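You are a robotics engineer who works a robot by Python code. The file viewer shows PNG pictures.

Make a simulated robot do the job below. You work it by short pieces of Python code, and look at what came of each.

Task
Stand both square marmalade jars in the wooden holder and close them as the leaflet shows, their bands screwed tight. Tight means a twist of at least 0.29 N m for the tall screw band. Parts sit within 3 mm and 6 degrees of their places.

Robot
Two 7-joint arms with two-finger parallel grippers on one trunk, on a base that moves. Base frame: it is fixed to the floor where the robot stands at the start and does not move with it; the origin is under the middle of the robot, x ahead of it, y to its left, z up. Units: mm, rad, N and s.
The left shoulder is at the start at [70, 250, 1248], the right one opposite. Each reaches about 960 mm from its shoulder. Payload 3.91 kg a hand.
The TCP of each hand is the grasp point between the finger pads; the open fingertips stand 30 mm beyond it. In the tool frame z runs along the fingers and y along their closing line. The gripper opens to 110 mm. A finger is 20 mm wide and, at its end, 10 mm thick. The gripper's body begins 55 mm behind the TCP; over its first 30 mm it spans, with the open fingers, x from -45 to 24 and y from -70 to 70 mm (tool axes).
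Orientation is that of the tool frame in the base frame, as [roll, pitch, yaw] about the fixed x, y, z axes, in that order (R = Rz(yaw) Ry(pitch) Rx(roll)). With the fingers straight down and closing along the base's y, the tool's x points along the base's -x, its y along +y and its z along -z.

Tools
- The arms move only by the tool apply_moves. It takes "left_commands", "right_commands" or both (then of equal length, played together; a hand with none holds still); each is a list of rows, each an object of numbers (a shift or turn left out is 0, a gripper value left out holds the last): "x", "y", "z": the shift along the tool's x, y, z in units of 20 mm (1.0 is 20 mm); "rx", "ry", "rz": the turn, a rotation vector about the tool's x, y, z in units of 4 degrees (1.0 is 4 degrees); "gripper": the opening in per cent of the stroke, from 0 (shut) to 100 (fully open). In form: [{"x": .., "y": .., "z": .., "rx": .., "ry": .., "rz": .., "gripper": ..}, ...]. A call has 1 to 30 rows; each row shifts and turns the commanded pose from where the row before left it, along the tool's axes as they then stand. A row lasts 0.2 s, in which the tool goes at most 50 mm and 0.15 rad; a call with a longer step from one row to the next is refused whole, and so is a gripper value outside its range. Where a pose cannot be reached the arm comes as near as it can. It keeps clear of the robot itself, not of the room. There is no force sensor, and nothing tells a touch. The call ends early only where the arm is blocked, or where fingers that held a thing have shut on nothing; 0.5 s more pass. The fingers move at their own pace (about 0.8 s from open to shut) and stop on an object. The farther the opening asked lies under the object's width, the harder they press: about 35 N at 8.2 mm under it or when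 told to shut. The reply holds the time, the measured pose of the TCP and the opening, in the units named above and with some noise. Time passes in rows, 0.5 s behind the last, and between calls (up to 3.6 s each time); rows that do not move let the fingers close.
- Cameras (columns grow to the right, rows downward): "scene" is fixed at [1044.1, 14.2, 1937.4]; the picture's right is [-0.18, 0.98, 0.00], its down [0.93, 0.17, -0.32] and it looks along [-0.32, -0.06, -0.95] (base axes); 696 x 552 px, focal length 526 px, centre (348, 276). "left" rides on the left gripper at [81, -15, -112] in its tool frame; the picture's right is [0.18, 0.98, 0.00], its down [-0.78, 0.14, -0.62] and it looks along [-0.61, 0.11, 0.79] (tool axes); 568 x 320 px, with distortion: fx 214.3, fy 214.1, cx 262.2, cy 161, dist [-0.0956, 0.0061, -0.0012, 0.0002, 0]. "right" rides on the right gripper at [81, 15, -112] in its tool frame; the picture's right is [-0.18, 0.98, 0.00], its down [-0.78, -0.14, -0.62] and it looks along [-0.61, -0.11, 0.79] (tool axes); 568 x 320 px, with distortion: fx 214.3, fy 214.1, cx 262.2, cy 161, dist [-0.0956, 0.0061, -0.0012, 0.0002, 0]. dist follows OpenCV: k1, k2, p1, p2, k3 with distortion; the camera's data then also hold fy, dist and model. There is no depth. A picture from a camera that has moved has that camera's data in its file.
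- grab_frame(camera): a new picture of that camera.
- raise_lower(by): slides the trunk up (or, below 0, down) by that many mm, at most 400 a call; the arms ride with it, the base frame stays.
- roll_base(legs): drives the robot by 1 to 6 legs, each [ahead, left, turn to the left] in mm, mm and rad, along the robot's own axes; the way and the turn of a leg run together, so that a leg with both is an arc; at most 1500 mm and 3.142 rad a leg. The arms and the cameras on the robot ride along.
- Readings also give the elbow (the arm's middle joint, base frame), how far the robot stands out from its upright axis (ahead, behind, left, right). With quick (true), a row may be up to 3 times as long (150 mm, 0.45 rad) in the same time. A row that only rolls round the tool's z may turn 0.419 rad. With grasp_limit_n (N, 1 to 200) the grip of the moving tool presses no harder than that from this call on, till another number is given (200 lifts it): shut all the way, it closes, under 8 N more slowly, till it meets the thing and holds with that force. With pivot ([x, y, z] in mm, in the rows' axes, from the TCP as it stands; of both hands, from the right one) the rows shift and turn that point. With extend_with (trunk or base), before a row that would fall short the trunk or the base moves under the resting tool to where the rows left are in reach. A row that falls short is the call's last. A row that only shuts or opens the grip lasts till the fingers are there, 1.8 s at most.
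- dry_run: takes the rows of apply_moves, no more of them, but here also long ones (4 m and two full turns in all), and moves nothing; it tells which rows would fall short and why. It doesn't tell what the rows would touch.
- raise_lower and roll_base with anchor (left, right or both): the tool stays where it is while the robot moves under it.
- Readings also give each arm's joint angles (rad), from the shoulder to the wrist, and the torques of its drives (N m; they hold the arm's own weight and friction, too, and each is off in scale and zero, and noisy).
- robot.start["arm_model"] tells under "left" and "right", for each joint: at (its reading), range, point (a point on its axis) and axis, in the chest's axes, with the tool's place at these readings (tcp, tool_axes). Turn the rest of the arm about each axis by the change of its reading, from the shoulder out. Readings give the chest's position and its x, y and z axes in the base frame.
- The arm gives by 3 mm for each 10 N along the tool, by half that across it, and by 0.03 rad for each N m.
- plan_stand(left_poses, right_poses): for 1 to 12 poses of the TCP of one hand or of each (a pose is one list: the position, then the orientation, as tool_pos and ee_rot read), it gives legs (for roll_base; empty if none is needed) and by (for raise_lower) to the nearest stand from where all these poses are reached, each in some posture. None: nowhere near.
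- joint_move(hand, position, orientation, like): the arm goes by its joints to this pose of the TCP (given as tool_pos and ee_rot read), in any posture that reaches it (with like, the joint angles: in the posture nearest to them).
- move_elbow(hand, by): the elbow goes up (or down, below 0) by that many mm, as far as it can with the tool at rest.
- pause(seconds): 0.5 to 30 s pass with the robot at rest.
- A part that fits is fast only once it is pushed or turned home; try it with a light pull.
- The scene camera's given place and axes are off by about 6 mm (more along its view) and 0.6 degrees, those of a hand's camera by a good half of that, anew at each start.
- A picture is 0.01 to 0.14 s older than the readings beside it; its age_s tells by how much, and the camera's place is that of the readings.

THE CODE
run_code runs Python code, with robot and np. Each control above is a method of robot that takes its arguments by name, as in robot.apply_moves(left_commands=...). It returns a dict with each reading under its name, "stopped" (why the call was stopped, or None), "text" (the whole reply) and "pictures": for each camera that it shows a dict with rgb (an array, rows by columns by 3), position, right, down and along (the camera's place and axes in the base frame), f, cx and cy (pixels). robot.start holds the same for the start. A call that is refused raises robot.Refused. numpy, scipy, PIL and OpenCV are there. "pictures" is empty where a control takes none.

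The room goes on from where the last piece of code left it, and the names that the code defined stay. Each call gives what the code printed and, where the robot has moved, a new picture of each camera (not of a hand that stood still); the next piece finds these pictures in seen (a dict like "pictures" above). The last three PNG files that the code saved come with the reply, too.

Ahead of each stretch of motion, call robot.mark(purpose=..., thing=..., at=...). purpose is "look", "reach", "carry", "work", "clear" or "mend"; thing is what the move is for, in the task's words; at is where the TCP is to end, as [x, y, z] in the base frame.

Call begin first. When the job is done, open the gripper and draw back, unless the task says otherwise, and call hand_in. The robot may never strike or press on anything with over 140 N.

Request:
begin()

```text
The code runs in /workdir/runs/start0.
time_s: 0.0
left_tool_pos: [505.5, 162.4, 1031.8]
left_ee_rot: [3.14, -0.002, 3.141]
left_gripper_width: 109.8
left_joint angles: [1.014, 0.634, -0.96, 2.03, 1.26, -1.977, 1.194]
left_joint torques: [15.6, 1.92, 5.54, 1.77, 0.05, -0.12, 0.04]
left_elbow: [356.5, 476.2, 1082.5]
right_tool_pos: [470.9, -335.5, 1078.2]
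right_ee_rot: [-3.141, -0.001, -3.14]
right_gripper_width: 110.0
right_joint angles: [0.901, 1.066, -0.695, 2.138, -1.7, 1.953, -2.232]
right_joint torques: [11.74, 12.11, 8.31, 0.83, -0.11, 0.3, 0.04]
right_elbow: [241.2, -593.9, 1133.8]
trunk travel left (down, up): [-683.0, 257.0]
robot x, y, heading: [1.1, 1.3, -0.001]
stands out: [557.0, 290.0, 556.0, 680.0]
chest position: [5.2, -1.4, 1247.6]
chest axes: [[1.0, 0.0, -0.0035], [0.0, 1.0, 0.0006], [0.0035, -0.0006, 1.0]]
at 0 s; pictures: scene, right, left
```

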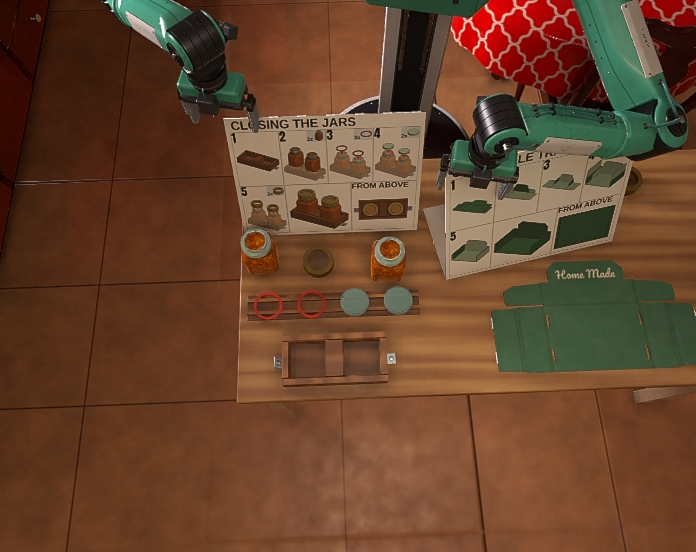

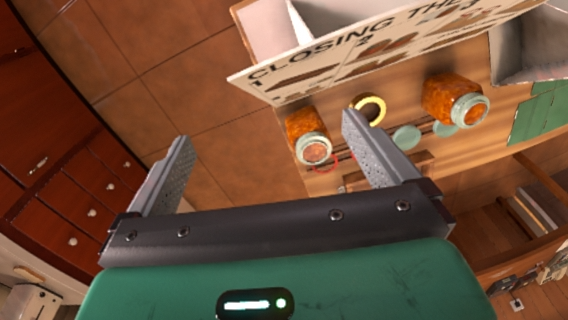

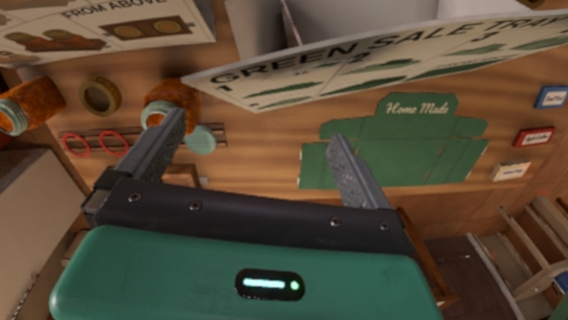

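```python
from PIL import Image
import cv2
print(robot.start.keys())
P=robot.start['pictures']
for k,v in P.items(): print(k,{a:b for a,b in v.items() if a!='rgb'})
def crop(p,box,s,name):
    im=Image.fromarray(p['rgb'] if isinstance(p,dict) else p).crop(box)
    im=im.resize((int(im.width*s),int(im.height*s)),Image.BICUBIC); im.save(name)
crop(P['scene'],(215,105,435,245),6,'a.png')
crop(P['scene'],(225,215,435,405),6,'b.png')
crop(P['right'],(220,0,568,220),4,'c.png')
print(robot.start['arm_model'])
```

```text
dict_keys(['stopped', 'text', 'time_s', 'left_tool_pos', 'left_ee_rot', 'left_gripper_width', 'left_joint angles', 'left_joint torques', 'left_elbow', 'right_tool_pos', 'right_ee_rot', 'right_gripper_width', 'right_joint angles', 'right_joint torques', 'right_elbow', 'trunk travel left (down, up)', 'robot x, y, heading', 'stands out', 'chest position', 'chest axes', 'pictures', 'arm_model'])
scene {'position': array([1044.1,   14.2, 1937.4]), 'right': array([-0.177 ,  0.9842,  0.    ]), 'down': array([ 0.9321,  0.1676, -0.3211]), 'along': array([-0.3161, -0.0568, -0.947 ]), 'f': 526.2, 'cx': 348.0, 'cy': 276.0, 'age_s': 0.099}
right {'position': array([ 389.7, -321.7, 1189.8]), 'right': array([ 1.781e-01,  9.840e-01, -3.000e-04]), 'down': array([ 0.7759, -0.1403,  0.6152]), 'along': array([ 0.6052, -0.1098, -0.7885]), 'f': 214.3, 'cx': 262.2, 'cy': 161.0, 'fy': 214.1, 'dist': array([-0.0956,  0.0061, -0.0012,  0.0002,  0.    ]), 'model': 'radial', 'age_s': 0.097}
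left {'position': array([ 424. ,  147.1, 1143.5]), 'right': array([-0.1781,  0.984 ,  0.0021]), 'down': array([0.7763, 0.1392, 0.6149]), 'along': array([ 0.6047,  0.1112, -0.7886]), 'f': 214.3, 'cx': 262.2, 'cy': 161.0, 'fy': 214.1, 'dist': array([-0.0956,  0.0061, -0.0012,  0.0002,  0.    ]), 'model': 'radial', 'age_s': 0.072}
{'left': {'at': [1.01491, 0.63373, -0.95993, 2.02982, 1.25978, -1.97676, 1.19328], 'range': [[-1.15192, 2.96706], [-0.40143, 2.56563], [-2.56563, 2.56563], [0.03491, 2.51327], [-2.86234, 2.86234], [-2.00713, 2.00713], [-3.00197, 3.00197]], 'point': [[65.7, 175.2, 0.5], [65.7, 250.8, 0.4], [148.0, 321.8, -50.4], [354.3, 474.4, -164.2], [412.8, 378.0, -122.7], [497.4, 163.2, -22.7], [497.7, 163.2, -77.7]], 'axis': [[0.0, -1.0, 0.0006], [0.5248, 0.0005, 0.8512], [-0.6859, -0.592, 0.4233], [-0.1407, -0.4628, -0.8752], [-0.3362, 0.8538, -0.3974], [-0.9296, -0.3686, -0.0054], [-0.006, 0.0005, 1.0]], 'slides': [False, False, False, False, False, False, False], 'tcp': [498.5, 163.1, -212.7], 'tool_axes': [[-1.0, 0.0, -0.006], [0.0, 1.0, -0.0005], [0.006, -0.0005, -1.0]]}, 'right': {'at': [0.90007, 1.06675, -0.69499, 2.1389, -1.69925, 1.95372, -2.23245], 'range': [[-1.15192, 2.96706], [-0.40143, 2.56563], [-2.56563, 2.56563], [0.03491, 2.51327], [-2.86234, 2.86234], [-2.00713, 2.00713], [-3.00197, 3.00197]], 'point': [[65.7, -173.6, 0.7], [65.7, -249.2, 0.7], [111.2, -354.3, -35.1], [235.8, -593.4, -113.5], [319.2, -518.1, -71.2], [462.1, -334.0, 23.5], [462.4, -334.0, -31.5]], 'axis': [[0.0, -1.0, 0.0006], [-0.6188, -0.0005, -0.7856], [0.3794, -0.8758, -0.2983], [-0.1321, -0.3704, 0.9194], [0.5678, 0.732, 0.3765], [-0.7889, 0.6145, -0.0051], [0.0059, -0.0007, -1.0]], 'slides': [False, False, False, False, False, False, False], 'tcp': [463.2, -334.1, -166.5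], 'tool_axes': [[-1.0, 0.0001, -0.0059], [0.0002, 1.0, -0.0007], [0.0059, -0.0007, -1.0]]}}
at 0 s; pictures: a.png, b.png, c.png
```

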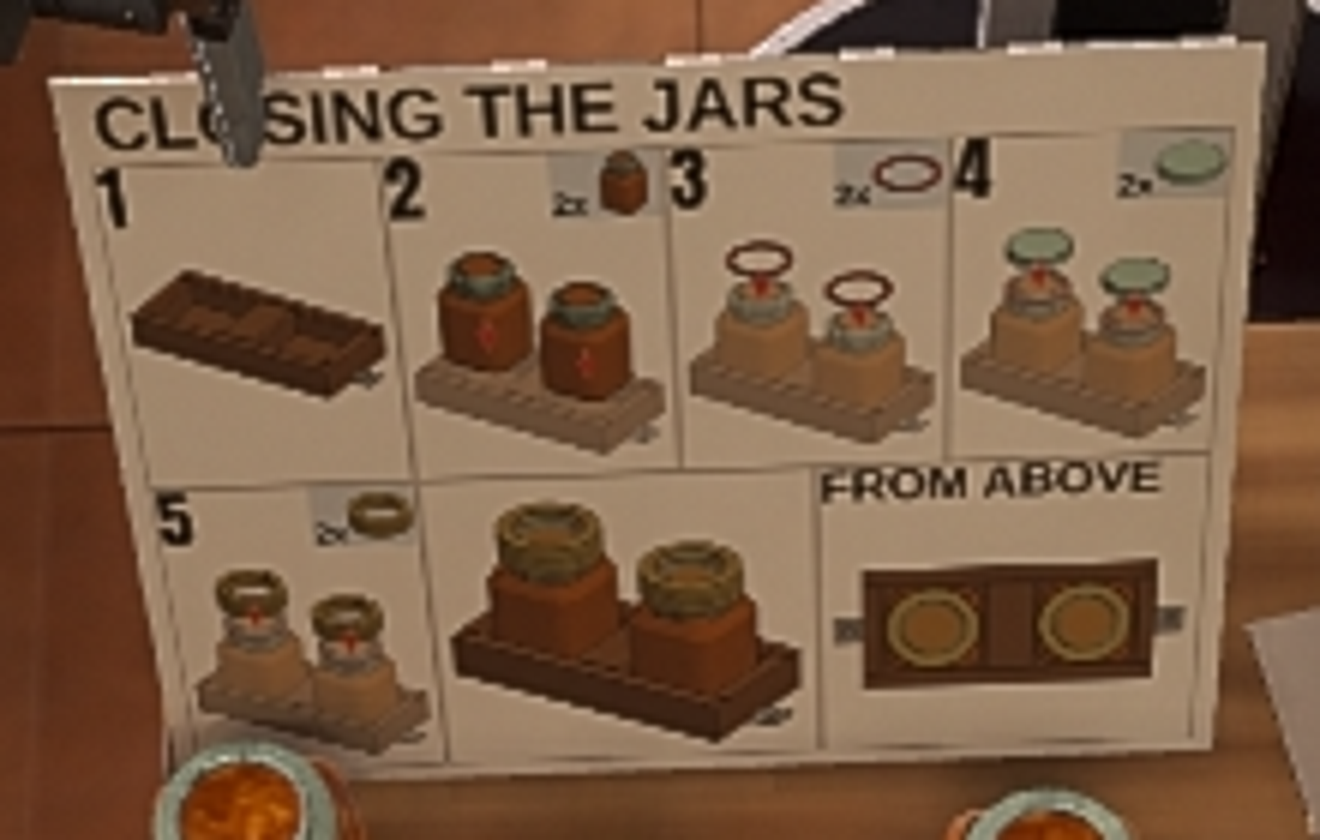

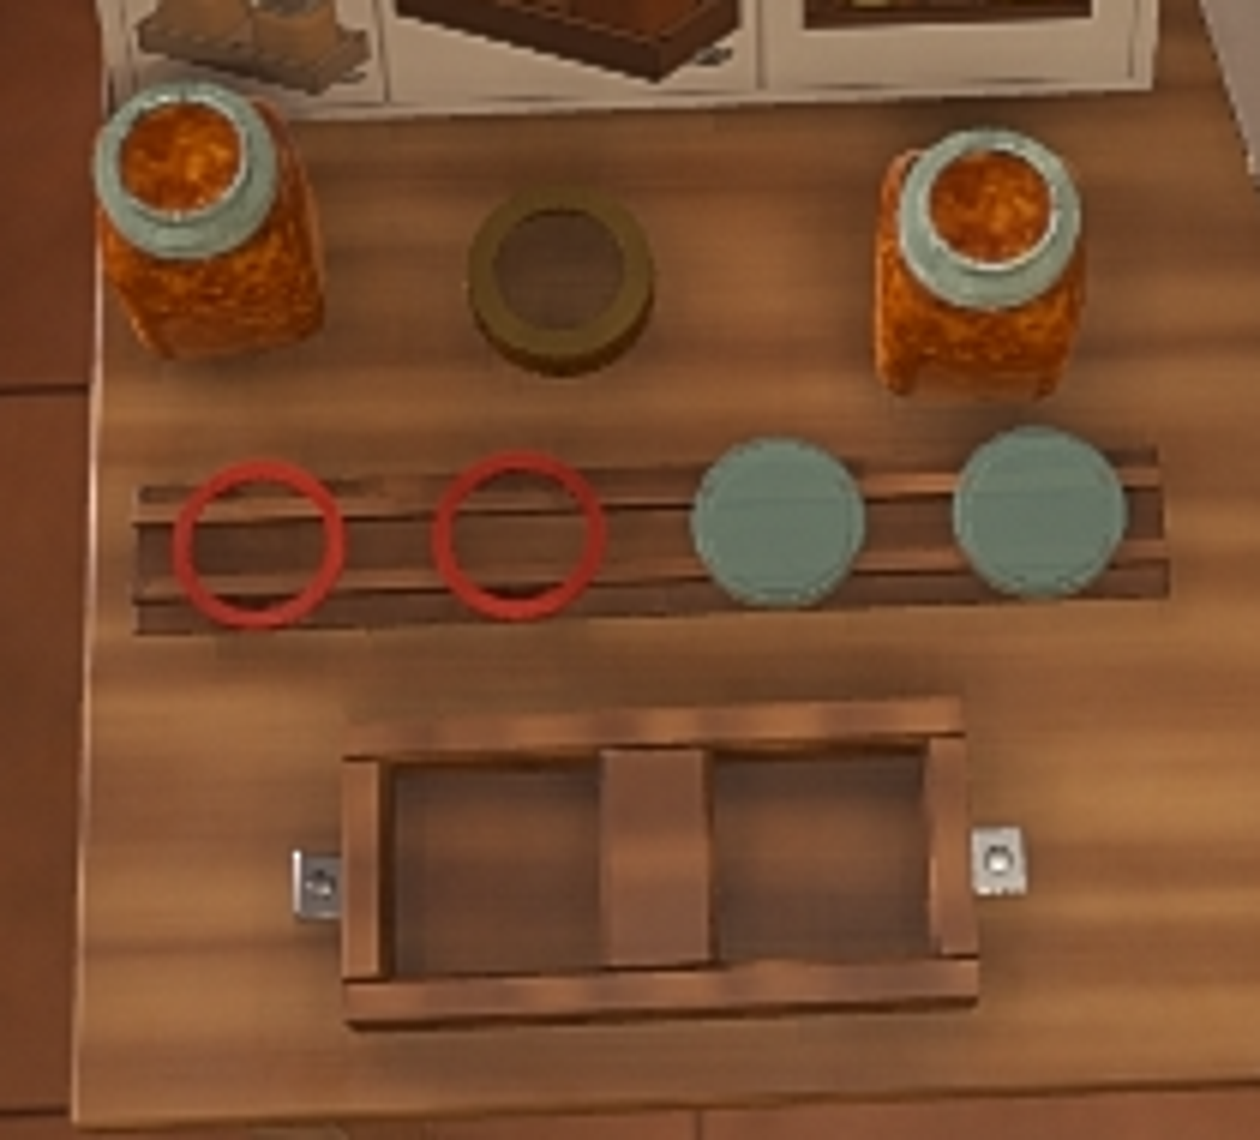

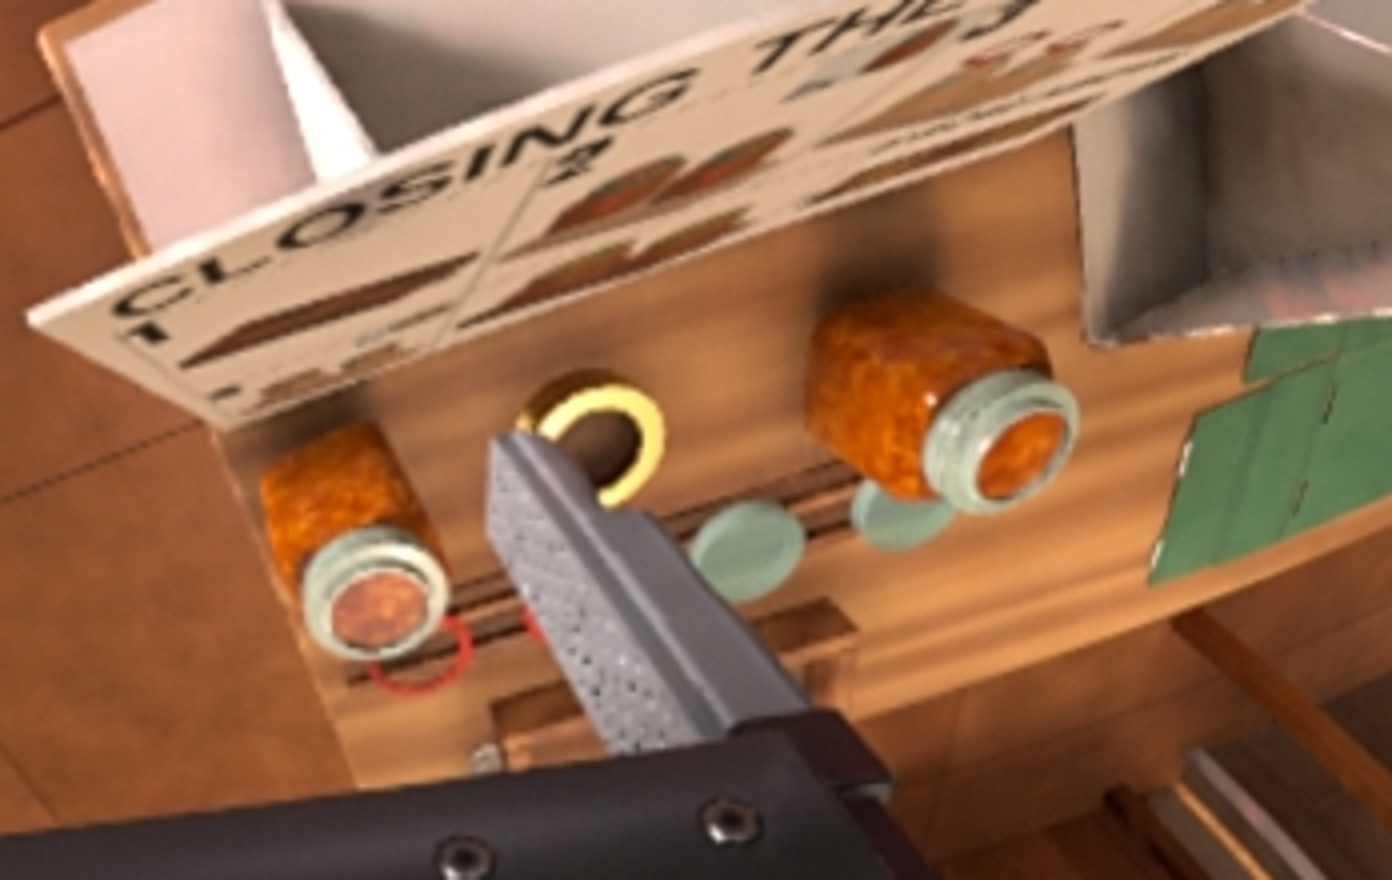

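```python
fr=[robot.grab_frame(camera='scene') for i in range(1)]
print(fr[0].keys(), fr[0]['text'])
crop(P['scene'],(560,110,696,260),8,'a.png')
crop(P['scene'],(330,0,696,420),3,'b.png')
crop(P['left'],(0,0,568,320),2.6,'c.png')
```

```text
dict_keys(['stopped', 'text', 'taken', 'pictures']) taken
at 0 s; pictures: a.png, b.png, c.png
```

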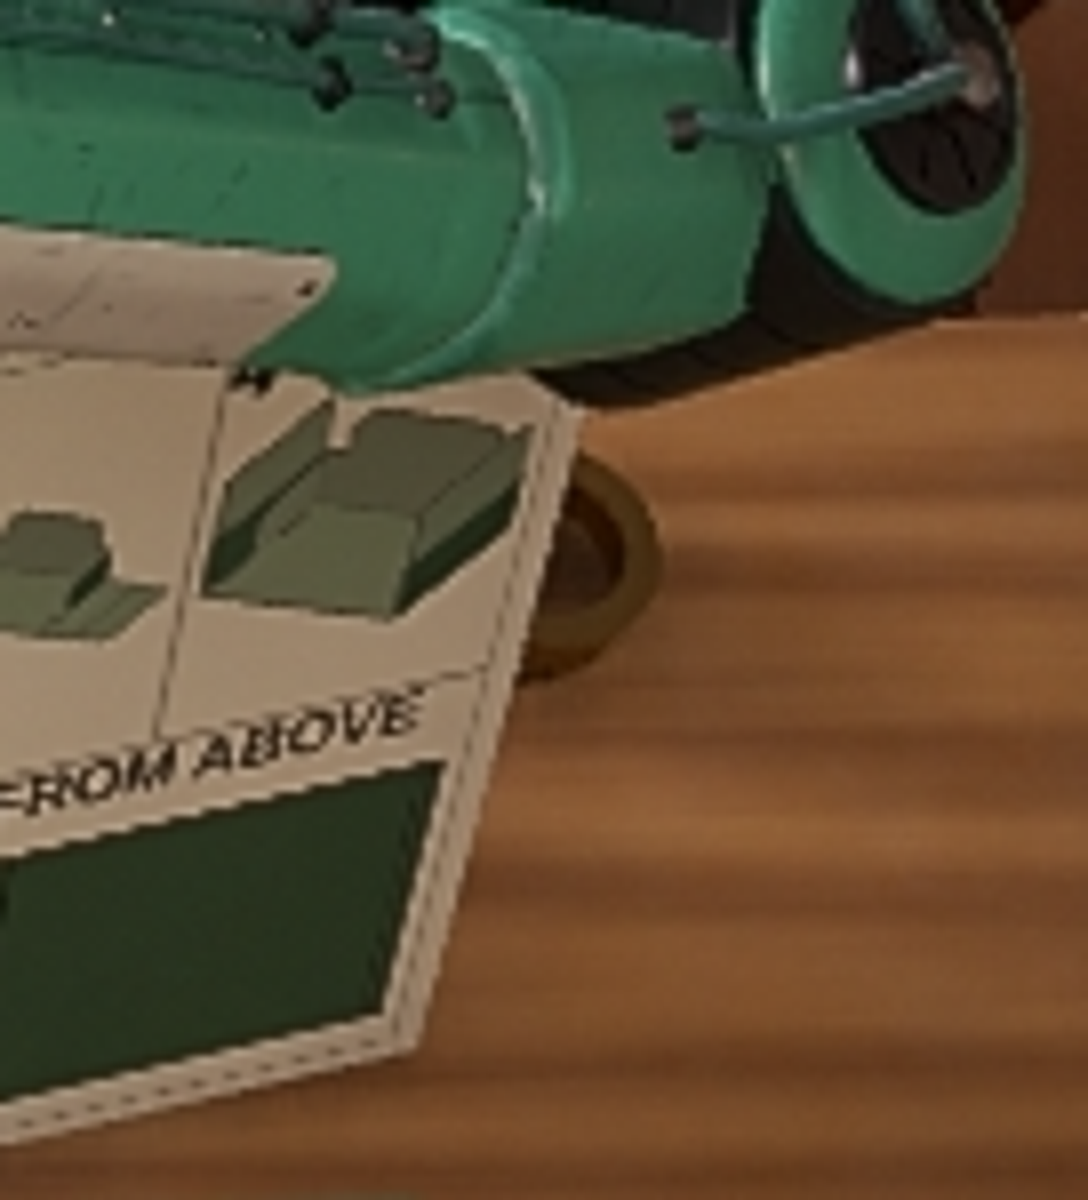

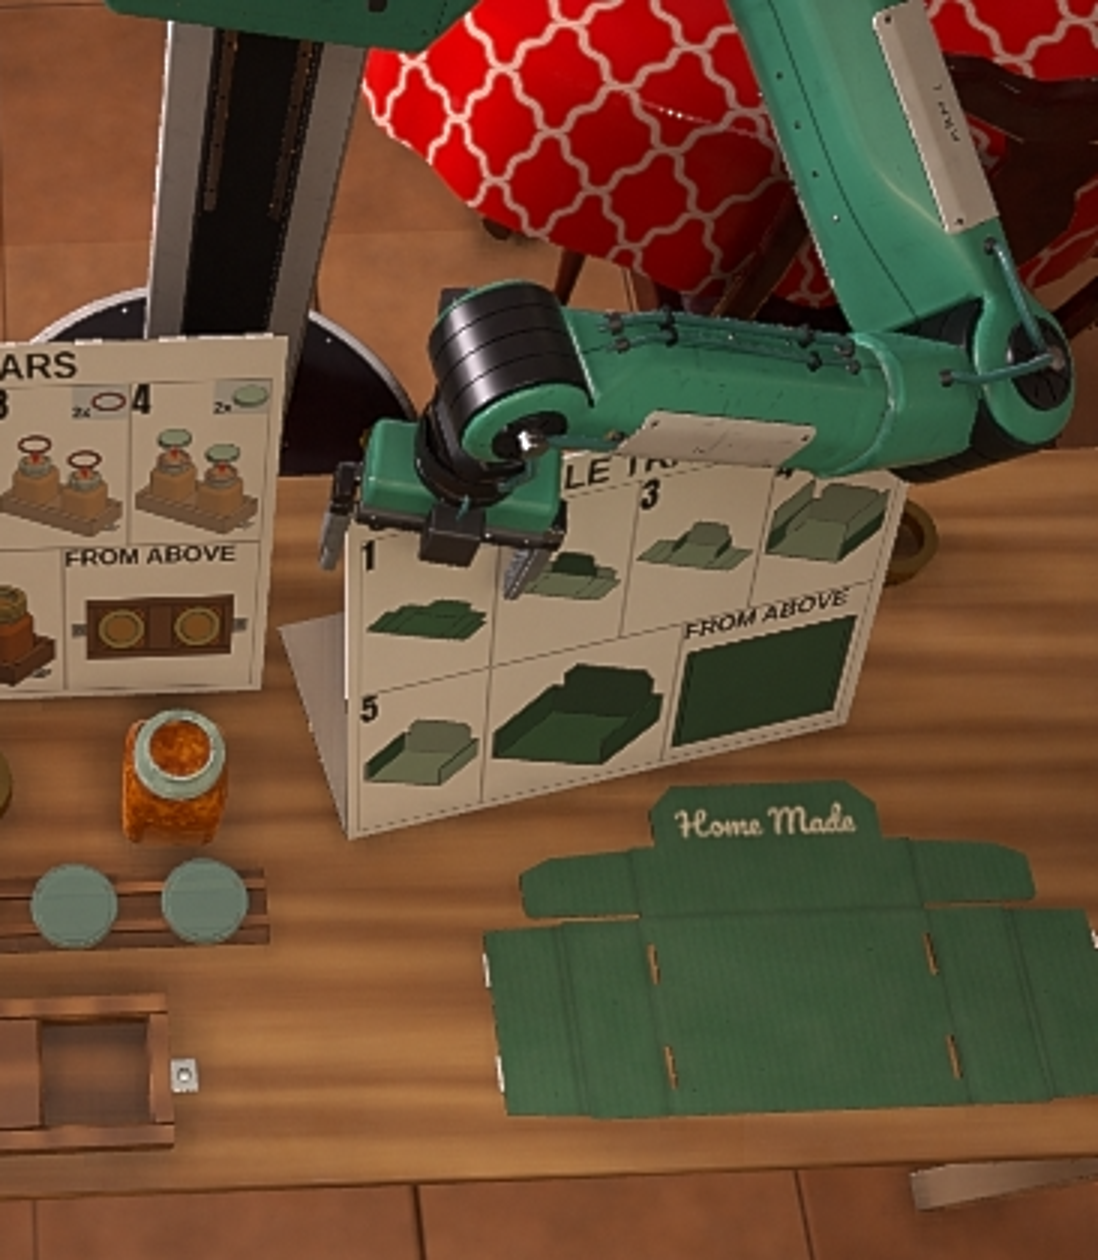

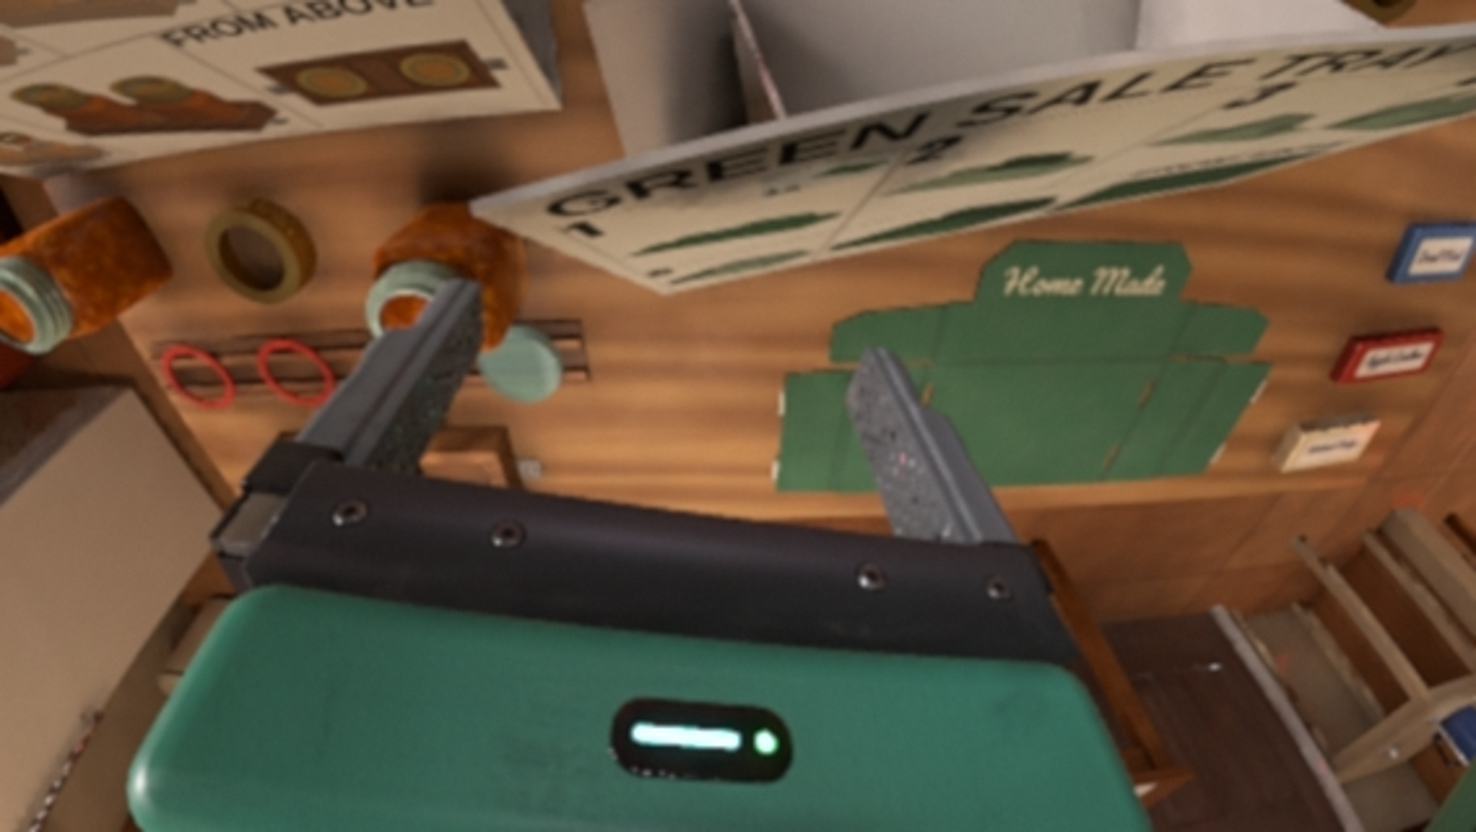

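```python
import time
from scipy.spatial.transform import Rotation as Rot
from scipy.optimize import least_squares
np.set_printoptions(precision=2,suppress=True,linewidth=150)
def ray(p,u,v):
    if 'dist' in p:
        K=np.array([[p['f'],0,p['cx']],[0,p['fy'],p['cy']],[0,0,1]])
        x,y=cv2.undistortPointsIter(np.array([[[u,v]]],float),K,np.array(p['dist'],float),None,None,(3,100,1e-9))[0,0]
    else: x,y=(u-p['cx'])/p['f'],(v-p['cy'])/p['f']
    d=x*np.array(p['right'])+y*np.array(p['down'])+np.array(p['along'])
    return np.array(p['position'],float),d/np.linalg.norm(d)
def proj(p,X):
    X=np.atleast_2d(X)-p['position']
    z=X@p['along']; x=X@p['right']/z; y=X@p['down']/z
    if 'dist' in p:
        k1,k2,p1,p2,k3=p['dist']; r=x*x+y*y; s=1+k1*r+k2*r*r
        x,y=x*s+2*p1*x*y+p2*(r+2*x*x), y*s+p1*(r+2*y*y)+2*p2*x*y
    return np.c_[p['f']*x+p['cx'],p.get('fy',p['f'])*y+p['cy']]
def atz(p,u,v,z):
    o,d=ray(p,u,v); return o+d*(z-o[2])/d[2]
def tri(*obs):
    A=np.zeros((3,3));b=np.zeros(3)
    for p,u,v in obs:
        o,d=ray(p,u,v); M=np.eye(3)-np.outer(d,d);A+=M;b+=M@o
    X=np.linalg.solve(A,b)
    return X,[np.round(proj(p,X)[0]-[u,v],1) for p,u,v in obs]
def avg(cam,n=8):
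    fs=[robot.grab_frame(camera=cam)['pictures'][cam] for i in range(n)]
    p=dict(fs[-1]); p['rgb']=np.clip(np.mean([f['rgb'].astype(float) for f in fs],0)+.5,0,255).astype(np.uint8)
    for k in ['position','right','down','along']:
        p[k]=np.mean([f[k] for f in fs],0)
    return p
t=time.time()
S0=avg('scene');R0=avg('right');L0=avg('left')
print(time.time()-t)
print({a:b for a,b in R0.items() if a!='rgb'})
def zoom(p,box,s,name,polys=[],pts=[],grid=10,gamma=1):
    rgb=p['rgb']
    if gamma!=1: rgb=(255*(rgb/255.)**gamma).astype(np.uint8)
    x0,y0,x1,y1=box
    im=cv2.resize(np.ascontiguousarray(rgb[y0:y1,x0:x1]),None,fx=s,fy=s,interpolation=cv2.INTER_CUBIC)
    f=lambda q:((np.atleast_2d(q)-[x0,y0]+.5)*s-.5)
    if grid:
        for x in range(-(-x0//grid)*grid,x1,grid):
            X=int(f([x,0])[0,0]); cv2.line(im,(X,0),(X,8),(255,255,0),1); cv2.putText(im,str(x),(X-12,20),0,.38,(255,255,0),1)
            for y in range(-(-y0//grid)*grid,y1,grid):
                cv2.circle(im,(X,int(f([0,y])[0,1])),1,(0,255,255),-1)
        for y in range(-(-y0//grid)*grid,y1,grid):
            Y=int(f([0,y])[0,1]); cv2.line(im,(0,Y),(8,Y),(255,255,0),1); cv2.putText(im,str(y),(10,Y+4),0,.38,(255,255,0),1)
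    cols=[(0,255,0),(0,200,255),(255,0,255),(255,255,255),(255,255,0)]
    for i,q in enumerate(polys):
        cv2.polylines(im,[np.round(f(proj(p,q))*16).astype(np.int32)],True,cols[i%5],1,cv2.LINE_AA,4)
    for q in pts:
        for w in f(q): cv2.circle(im,tuple(np.round(w).astype(int)),2,(0,255,0),-1)
    Image.fromarray(im).save(name)
zoom(S0,(215,100,465,400),5,'a.png')
zoom(R0,(220,0,568,220),4,'b.png',grid=20)
zoom(L0,(0,0,340,200),4,'c.png',grid=20)
```

```text
10.981104135513306
{'position': array([ 389.7, -321.7, 1189.8]), 'right': array([ 0.18,  0.98, -0.  ]), 'down': array([ 0.78, -0.14,  0.62]), 'along': array([ 0.61, -0.11, -0.79]), 'f': 214.3, 'cx': 262.2, 'cy': 161.0, 'fy': 214.1, 'dist': array([-0.1 ,  0.01, -0.  ,  0.  ,  0.  ]), 'model': 'radial', 'age_s': 0.097}
at 0 s; pictures: a.png, b.png, c.png
```

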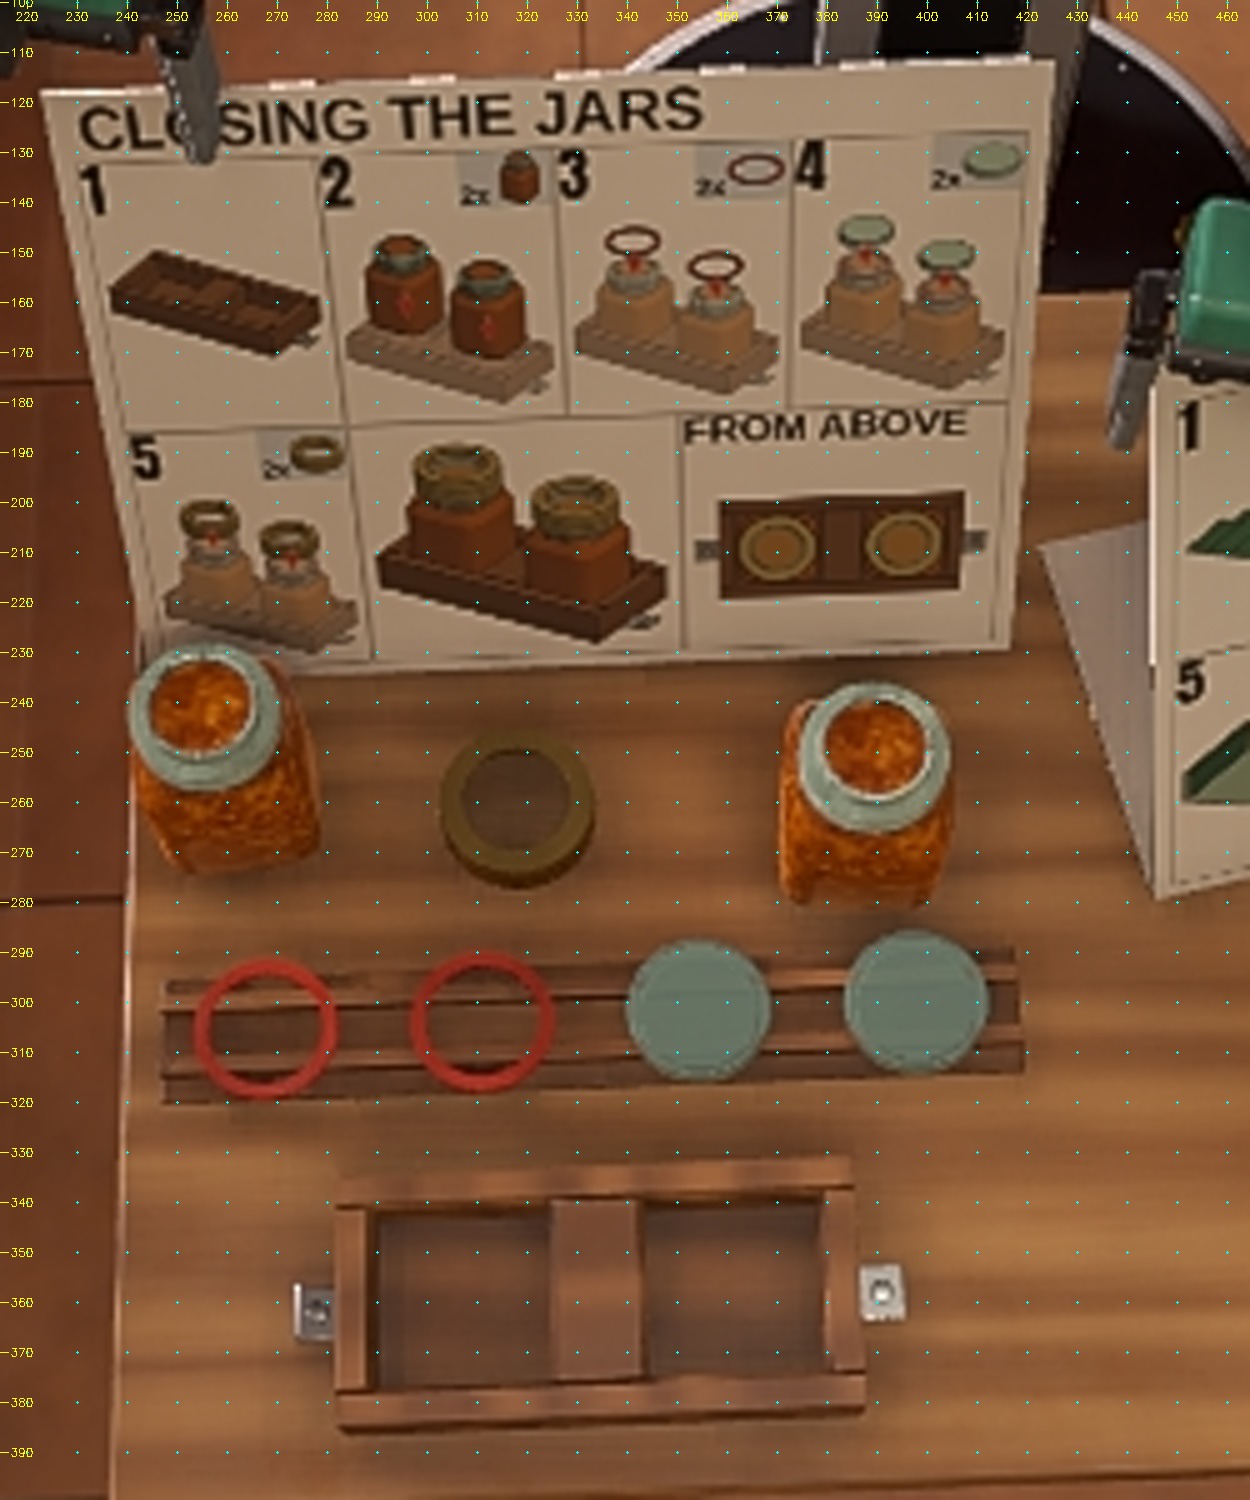

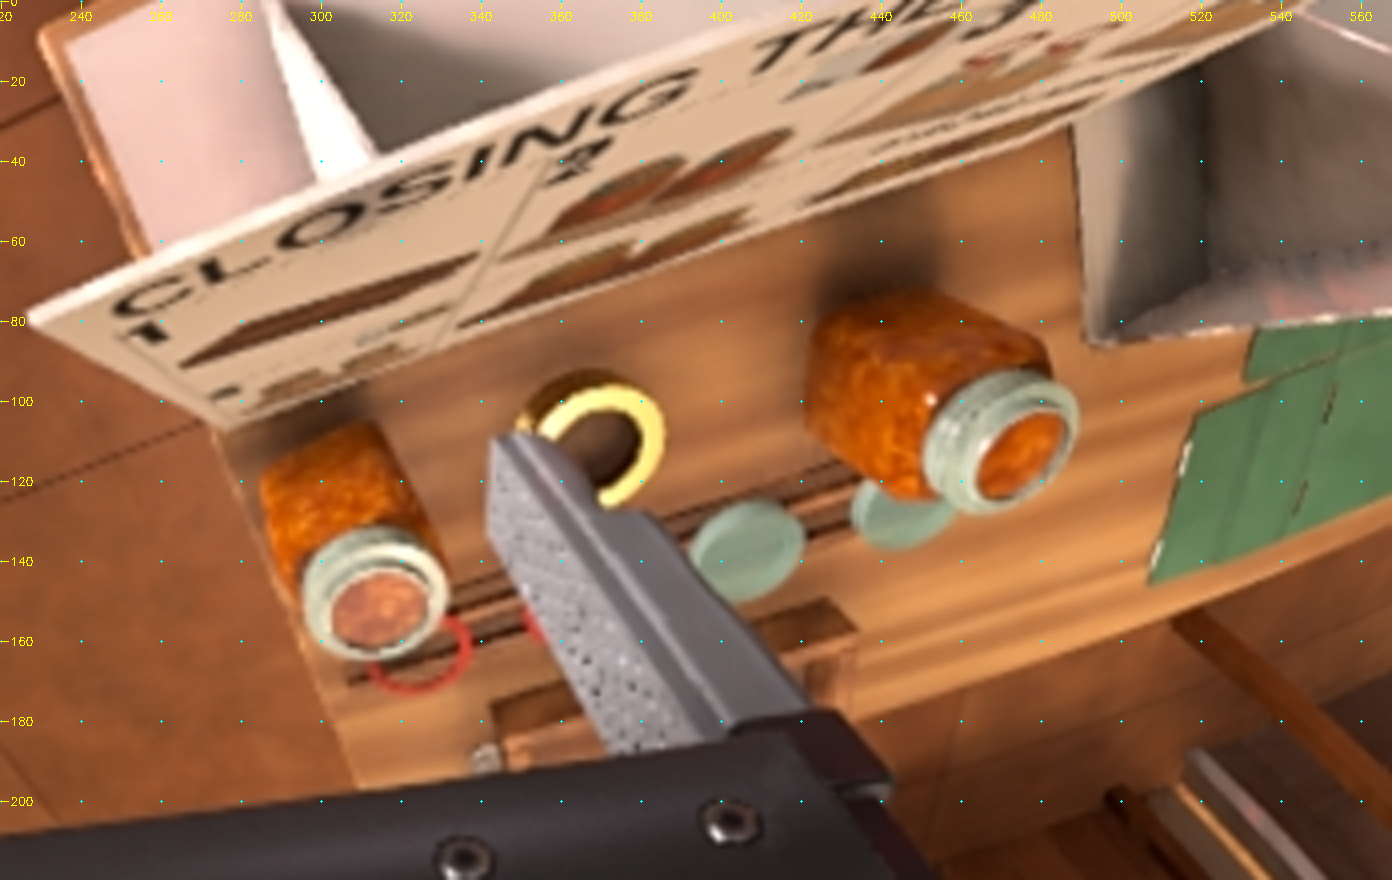

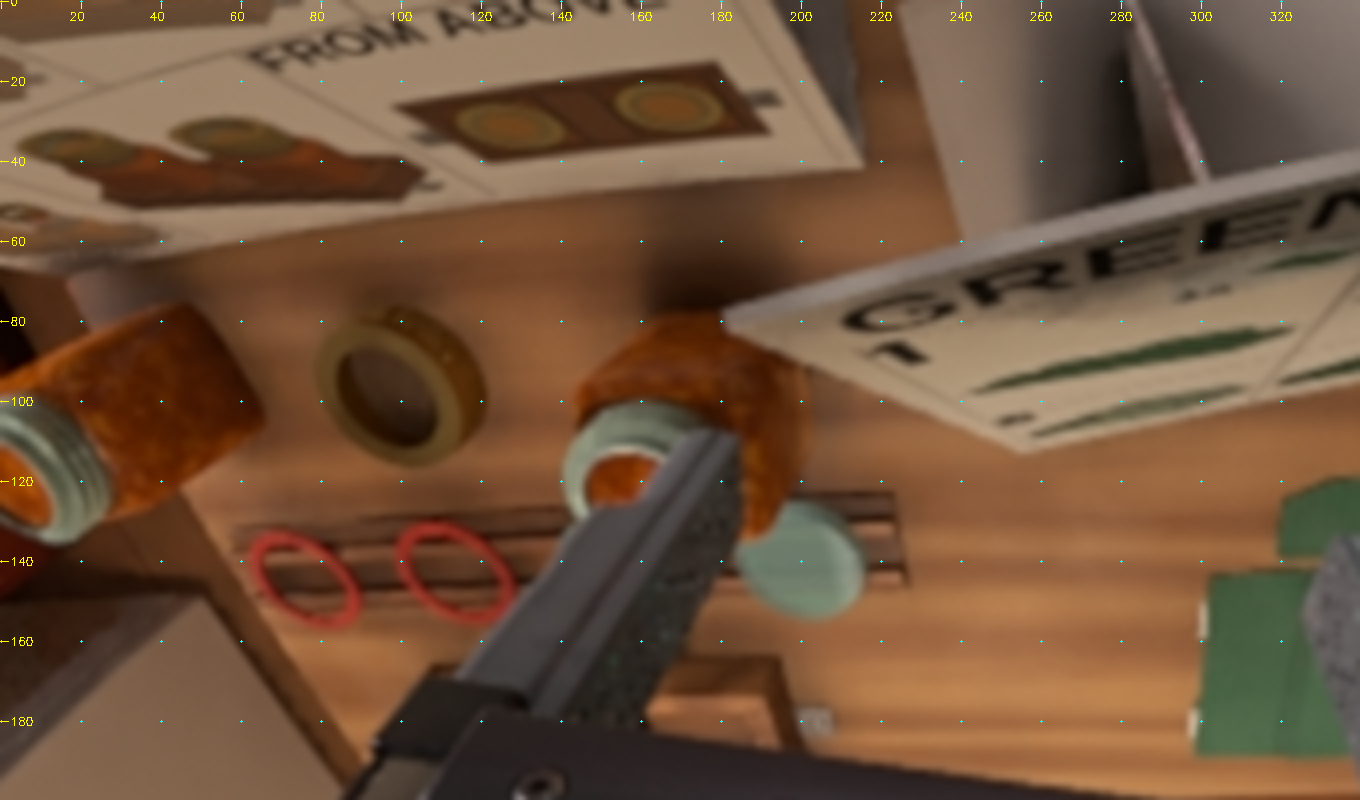

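```python
T={
'green leaflet BL':[(S0,446,279),(R0,493,86),(L0,256,112.5)],
'green leaflet TL':[(S0,445,177),(L0,181,80)],
'jar leaflet BR':[(S0,416.5,229.3),(L0,215.5,41.5)],
'jar leaflet TL':[(S0,222.8,118.5),(R0,226.5,79.5)],
'ring1':[(S0,267.7,305.3),(R0,324.5,162.5),(L0,76,144.5)],
'ring2':[(S0,311.2,303.8),(L0,113.5,142.5)],
'lid1':[(S0,354.3,301.3),(R0,407,138.5)],
'lid2':[(S0,397.8,299.6),(R0,446,127),(L0,198.5,141.5)],
'band1':[(S0,317.8,259.7),(R0,369,111),(L0,97.5,99.5)],
'jar1 top':[(S0,254.8,241),(R0,314.5,152)],
'jar2 top':[(S0,389.7,248.8),(R0,475,114),(L0,156,122)],
'screw L':[(S0,278,362.3),(R0,341,189.5)],
'screw R':[(S0,391,358),(L0,204,180)],
'rack corner':[(S0,419.5,314),(L0,226.5,146)],
'rack corner2':[(S0,417.5,289),(L0,223,123)],
'tray corner':[(S0,499,371),(R0,507,146),(L0,298,188.5)],
}
for k,o in T.items(): print(k,*tri(*o))
```

```text
green leaflet BL [608.57 173.21 751.45] [array([ 0.2, -2.4]), array([-2.9,  1.3]), array([2.2, 1.1])]
green leaflet TL [481.53 106.49 992.15] [array([-3.2, -2.2]), array([10.5,  5.3])]
jar leaflet BR [494.03  83.91 743.09] [array([-1.4, -0.8]), array([2.2, 1.1])]
jar leaflet TL [ 438.72 -360.43 1005.84] [array([-0.5, -0.1]), array([ 1.2, -0.6])]
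ring1 [ 750.91 -227.69  760.69] [array([ 0.1, -1.7]), array([-1.2, -0.3]), array([1.9, 1.7])]
ring2 [ 729.86 -132.67  756.1 ] [array([-1.4, -1.3]), array([2. , 0.8])]
lid1 [709.75 -27.84 768.14] [array([ 1.4, -0.7]), array([-1.4,  0.7])]
lid2 [687.4   64.68 770.12] [array([-1. , -1.6]), array([-1.3, -0.5]), array([2.1, 2. ])]
band1 [ 621.3  -133.12  769.43] [array([ 0.6, -2.1]), array([-2. ,  1.3]), array([2.3, 1. ])]
jar1 top [ 640.   -266.88  859.55] [array([ 0.5, -0.1]), array([-0.5,  0.2])]
jar2 top [600.01  25.53 865.26] [array([-0.8, -3.7]), array([-3.2, -0.3]), array([4.8, 4.6])]
screw L [ 877.12 -174.33  748.13] [array([ 1. , -0.2]), array([-0.7,  0.3])]
screw R [821.05  70.53 741.12] [array([-1.4, -0.6]), array([1.3, 0.4])]
rack corner [706.53 120.31 739.21] [array([-1.6, -0.6]), array([1.7, 0.5])]
rack corner2 [647.42 107.9  742.27] [array([-1.2, -0.5]), array([1.5, 0.5])]
tray corner [804.21 317.49 747.17] [array([ 0.3, -2.1]), array([-2.8,  0.7]), array([1.9, 1. ])]
at 0 s; pictures: none, as the robot has not moved
```

```python
zt=745
for n,(u,v) in {'near edge a':(425,158.5),'near edge b':(690,149.5),'far corner':(237,402.5),'far edge b':(690,387),'side':(242,240),'green BR':(612,241),'green stand L':(422.5,209)}.items(): print(n,atz(S0,u,v,zt))
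print('near corner',atz(R0,229,9,zt))
print('jar leaflet TR',atz(S0,425.5,111.5,1003),'green TR',atz(S0,637,146,1003), 'green TL',atz(S0,445,170,1003),atz(L0,181,80,1003))
print('band2',atz(S0,627.5,178,770))
print('cab',atz(S0,55,0,0),atz(S0,0,200,0))
print('base',[atz(S0,u,v,200) for u,v in [(341,113),(380,96),(435,104),(467,137)]])
print('column',[atz(S0,u,v,200) for u,v in [(380,112),(428,112)]])
zoom(S0,(300,0,696,200),3.5,'a.png',grid=20,gamma=.7)
zoom(R0,(0,0,568,320),2.5,'b.png',grid=20,gamma=.8)
pi=np.pi
print(robot.plan_stand(right_poses=[[862,-112,880,pi,0,pi+.22],[862,-112,950,pi,0,pi+.22],[751,-228,780,pi,0,pi+.22]],left_poses=[[836,8,880,pi,0,pi+.22],[836,8,950,pi,0,pi+.22],[687,65,780,pi,0,pi+.22]]))
print(robot.dry_run(right_commands=[dict(x=-8.5,y=3.5,z=8)]))
```

```text
near edge a [294.66  82.03 745.  ]
near edge b [145.87 758.01 745.  ]
far corner [ 980.44 -246.73  745.  ]
far edge b [768.52 740.67 745.  ]
side [ 600.4  -329.36  745.  ]
green BR [442.64 562.76 745.  ]
green stand L [438.97  94.74 745.  ]
near corner [ 388.07 -380.75  745.  ]
jar leaflet TR [ 344.85   53.67 1003.  ] green TR [ 351.01  490.56 1003.  ] green TL [ 475.94  110.43 1003.  ] [ 474.87  102.51 1003.  ]
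band2 [276.04 586.27 770.  ]
cab [ -713.8  -1709.59     0.  ] [  326.32 -1560.25     0.  ]
base [array([-190.95, -235.5 ,  200.  ]), array([-295.98,  -98.45,  200.  ]), array([-297.14,  119.72,  200.  ]), array([-169.71,  259.05,  200.  ])]
column [array([-222.39,  -86.7 ,  200.  ]), array([-255.51,   97.48,  200.  ])]
{'stopped': None, 'text': 'legs: [[225.0, 0.0, 0.0]]\nby: 0.0', 'legs': [[225.0, 0.0, 0.0]], 'by': 0.0, 'pictures': {}}
{'stopped': None, 'text': 'every row is in reach', 'every row is in reach': '', 'pictures': {}}
at 0 s; pictures: scene, a.png, b.png
```

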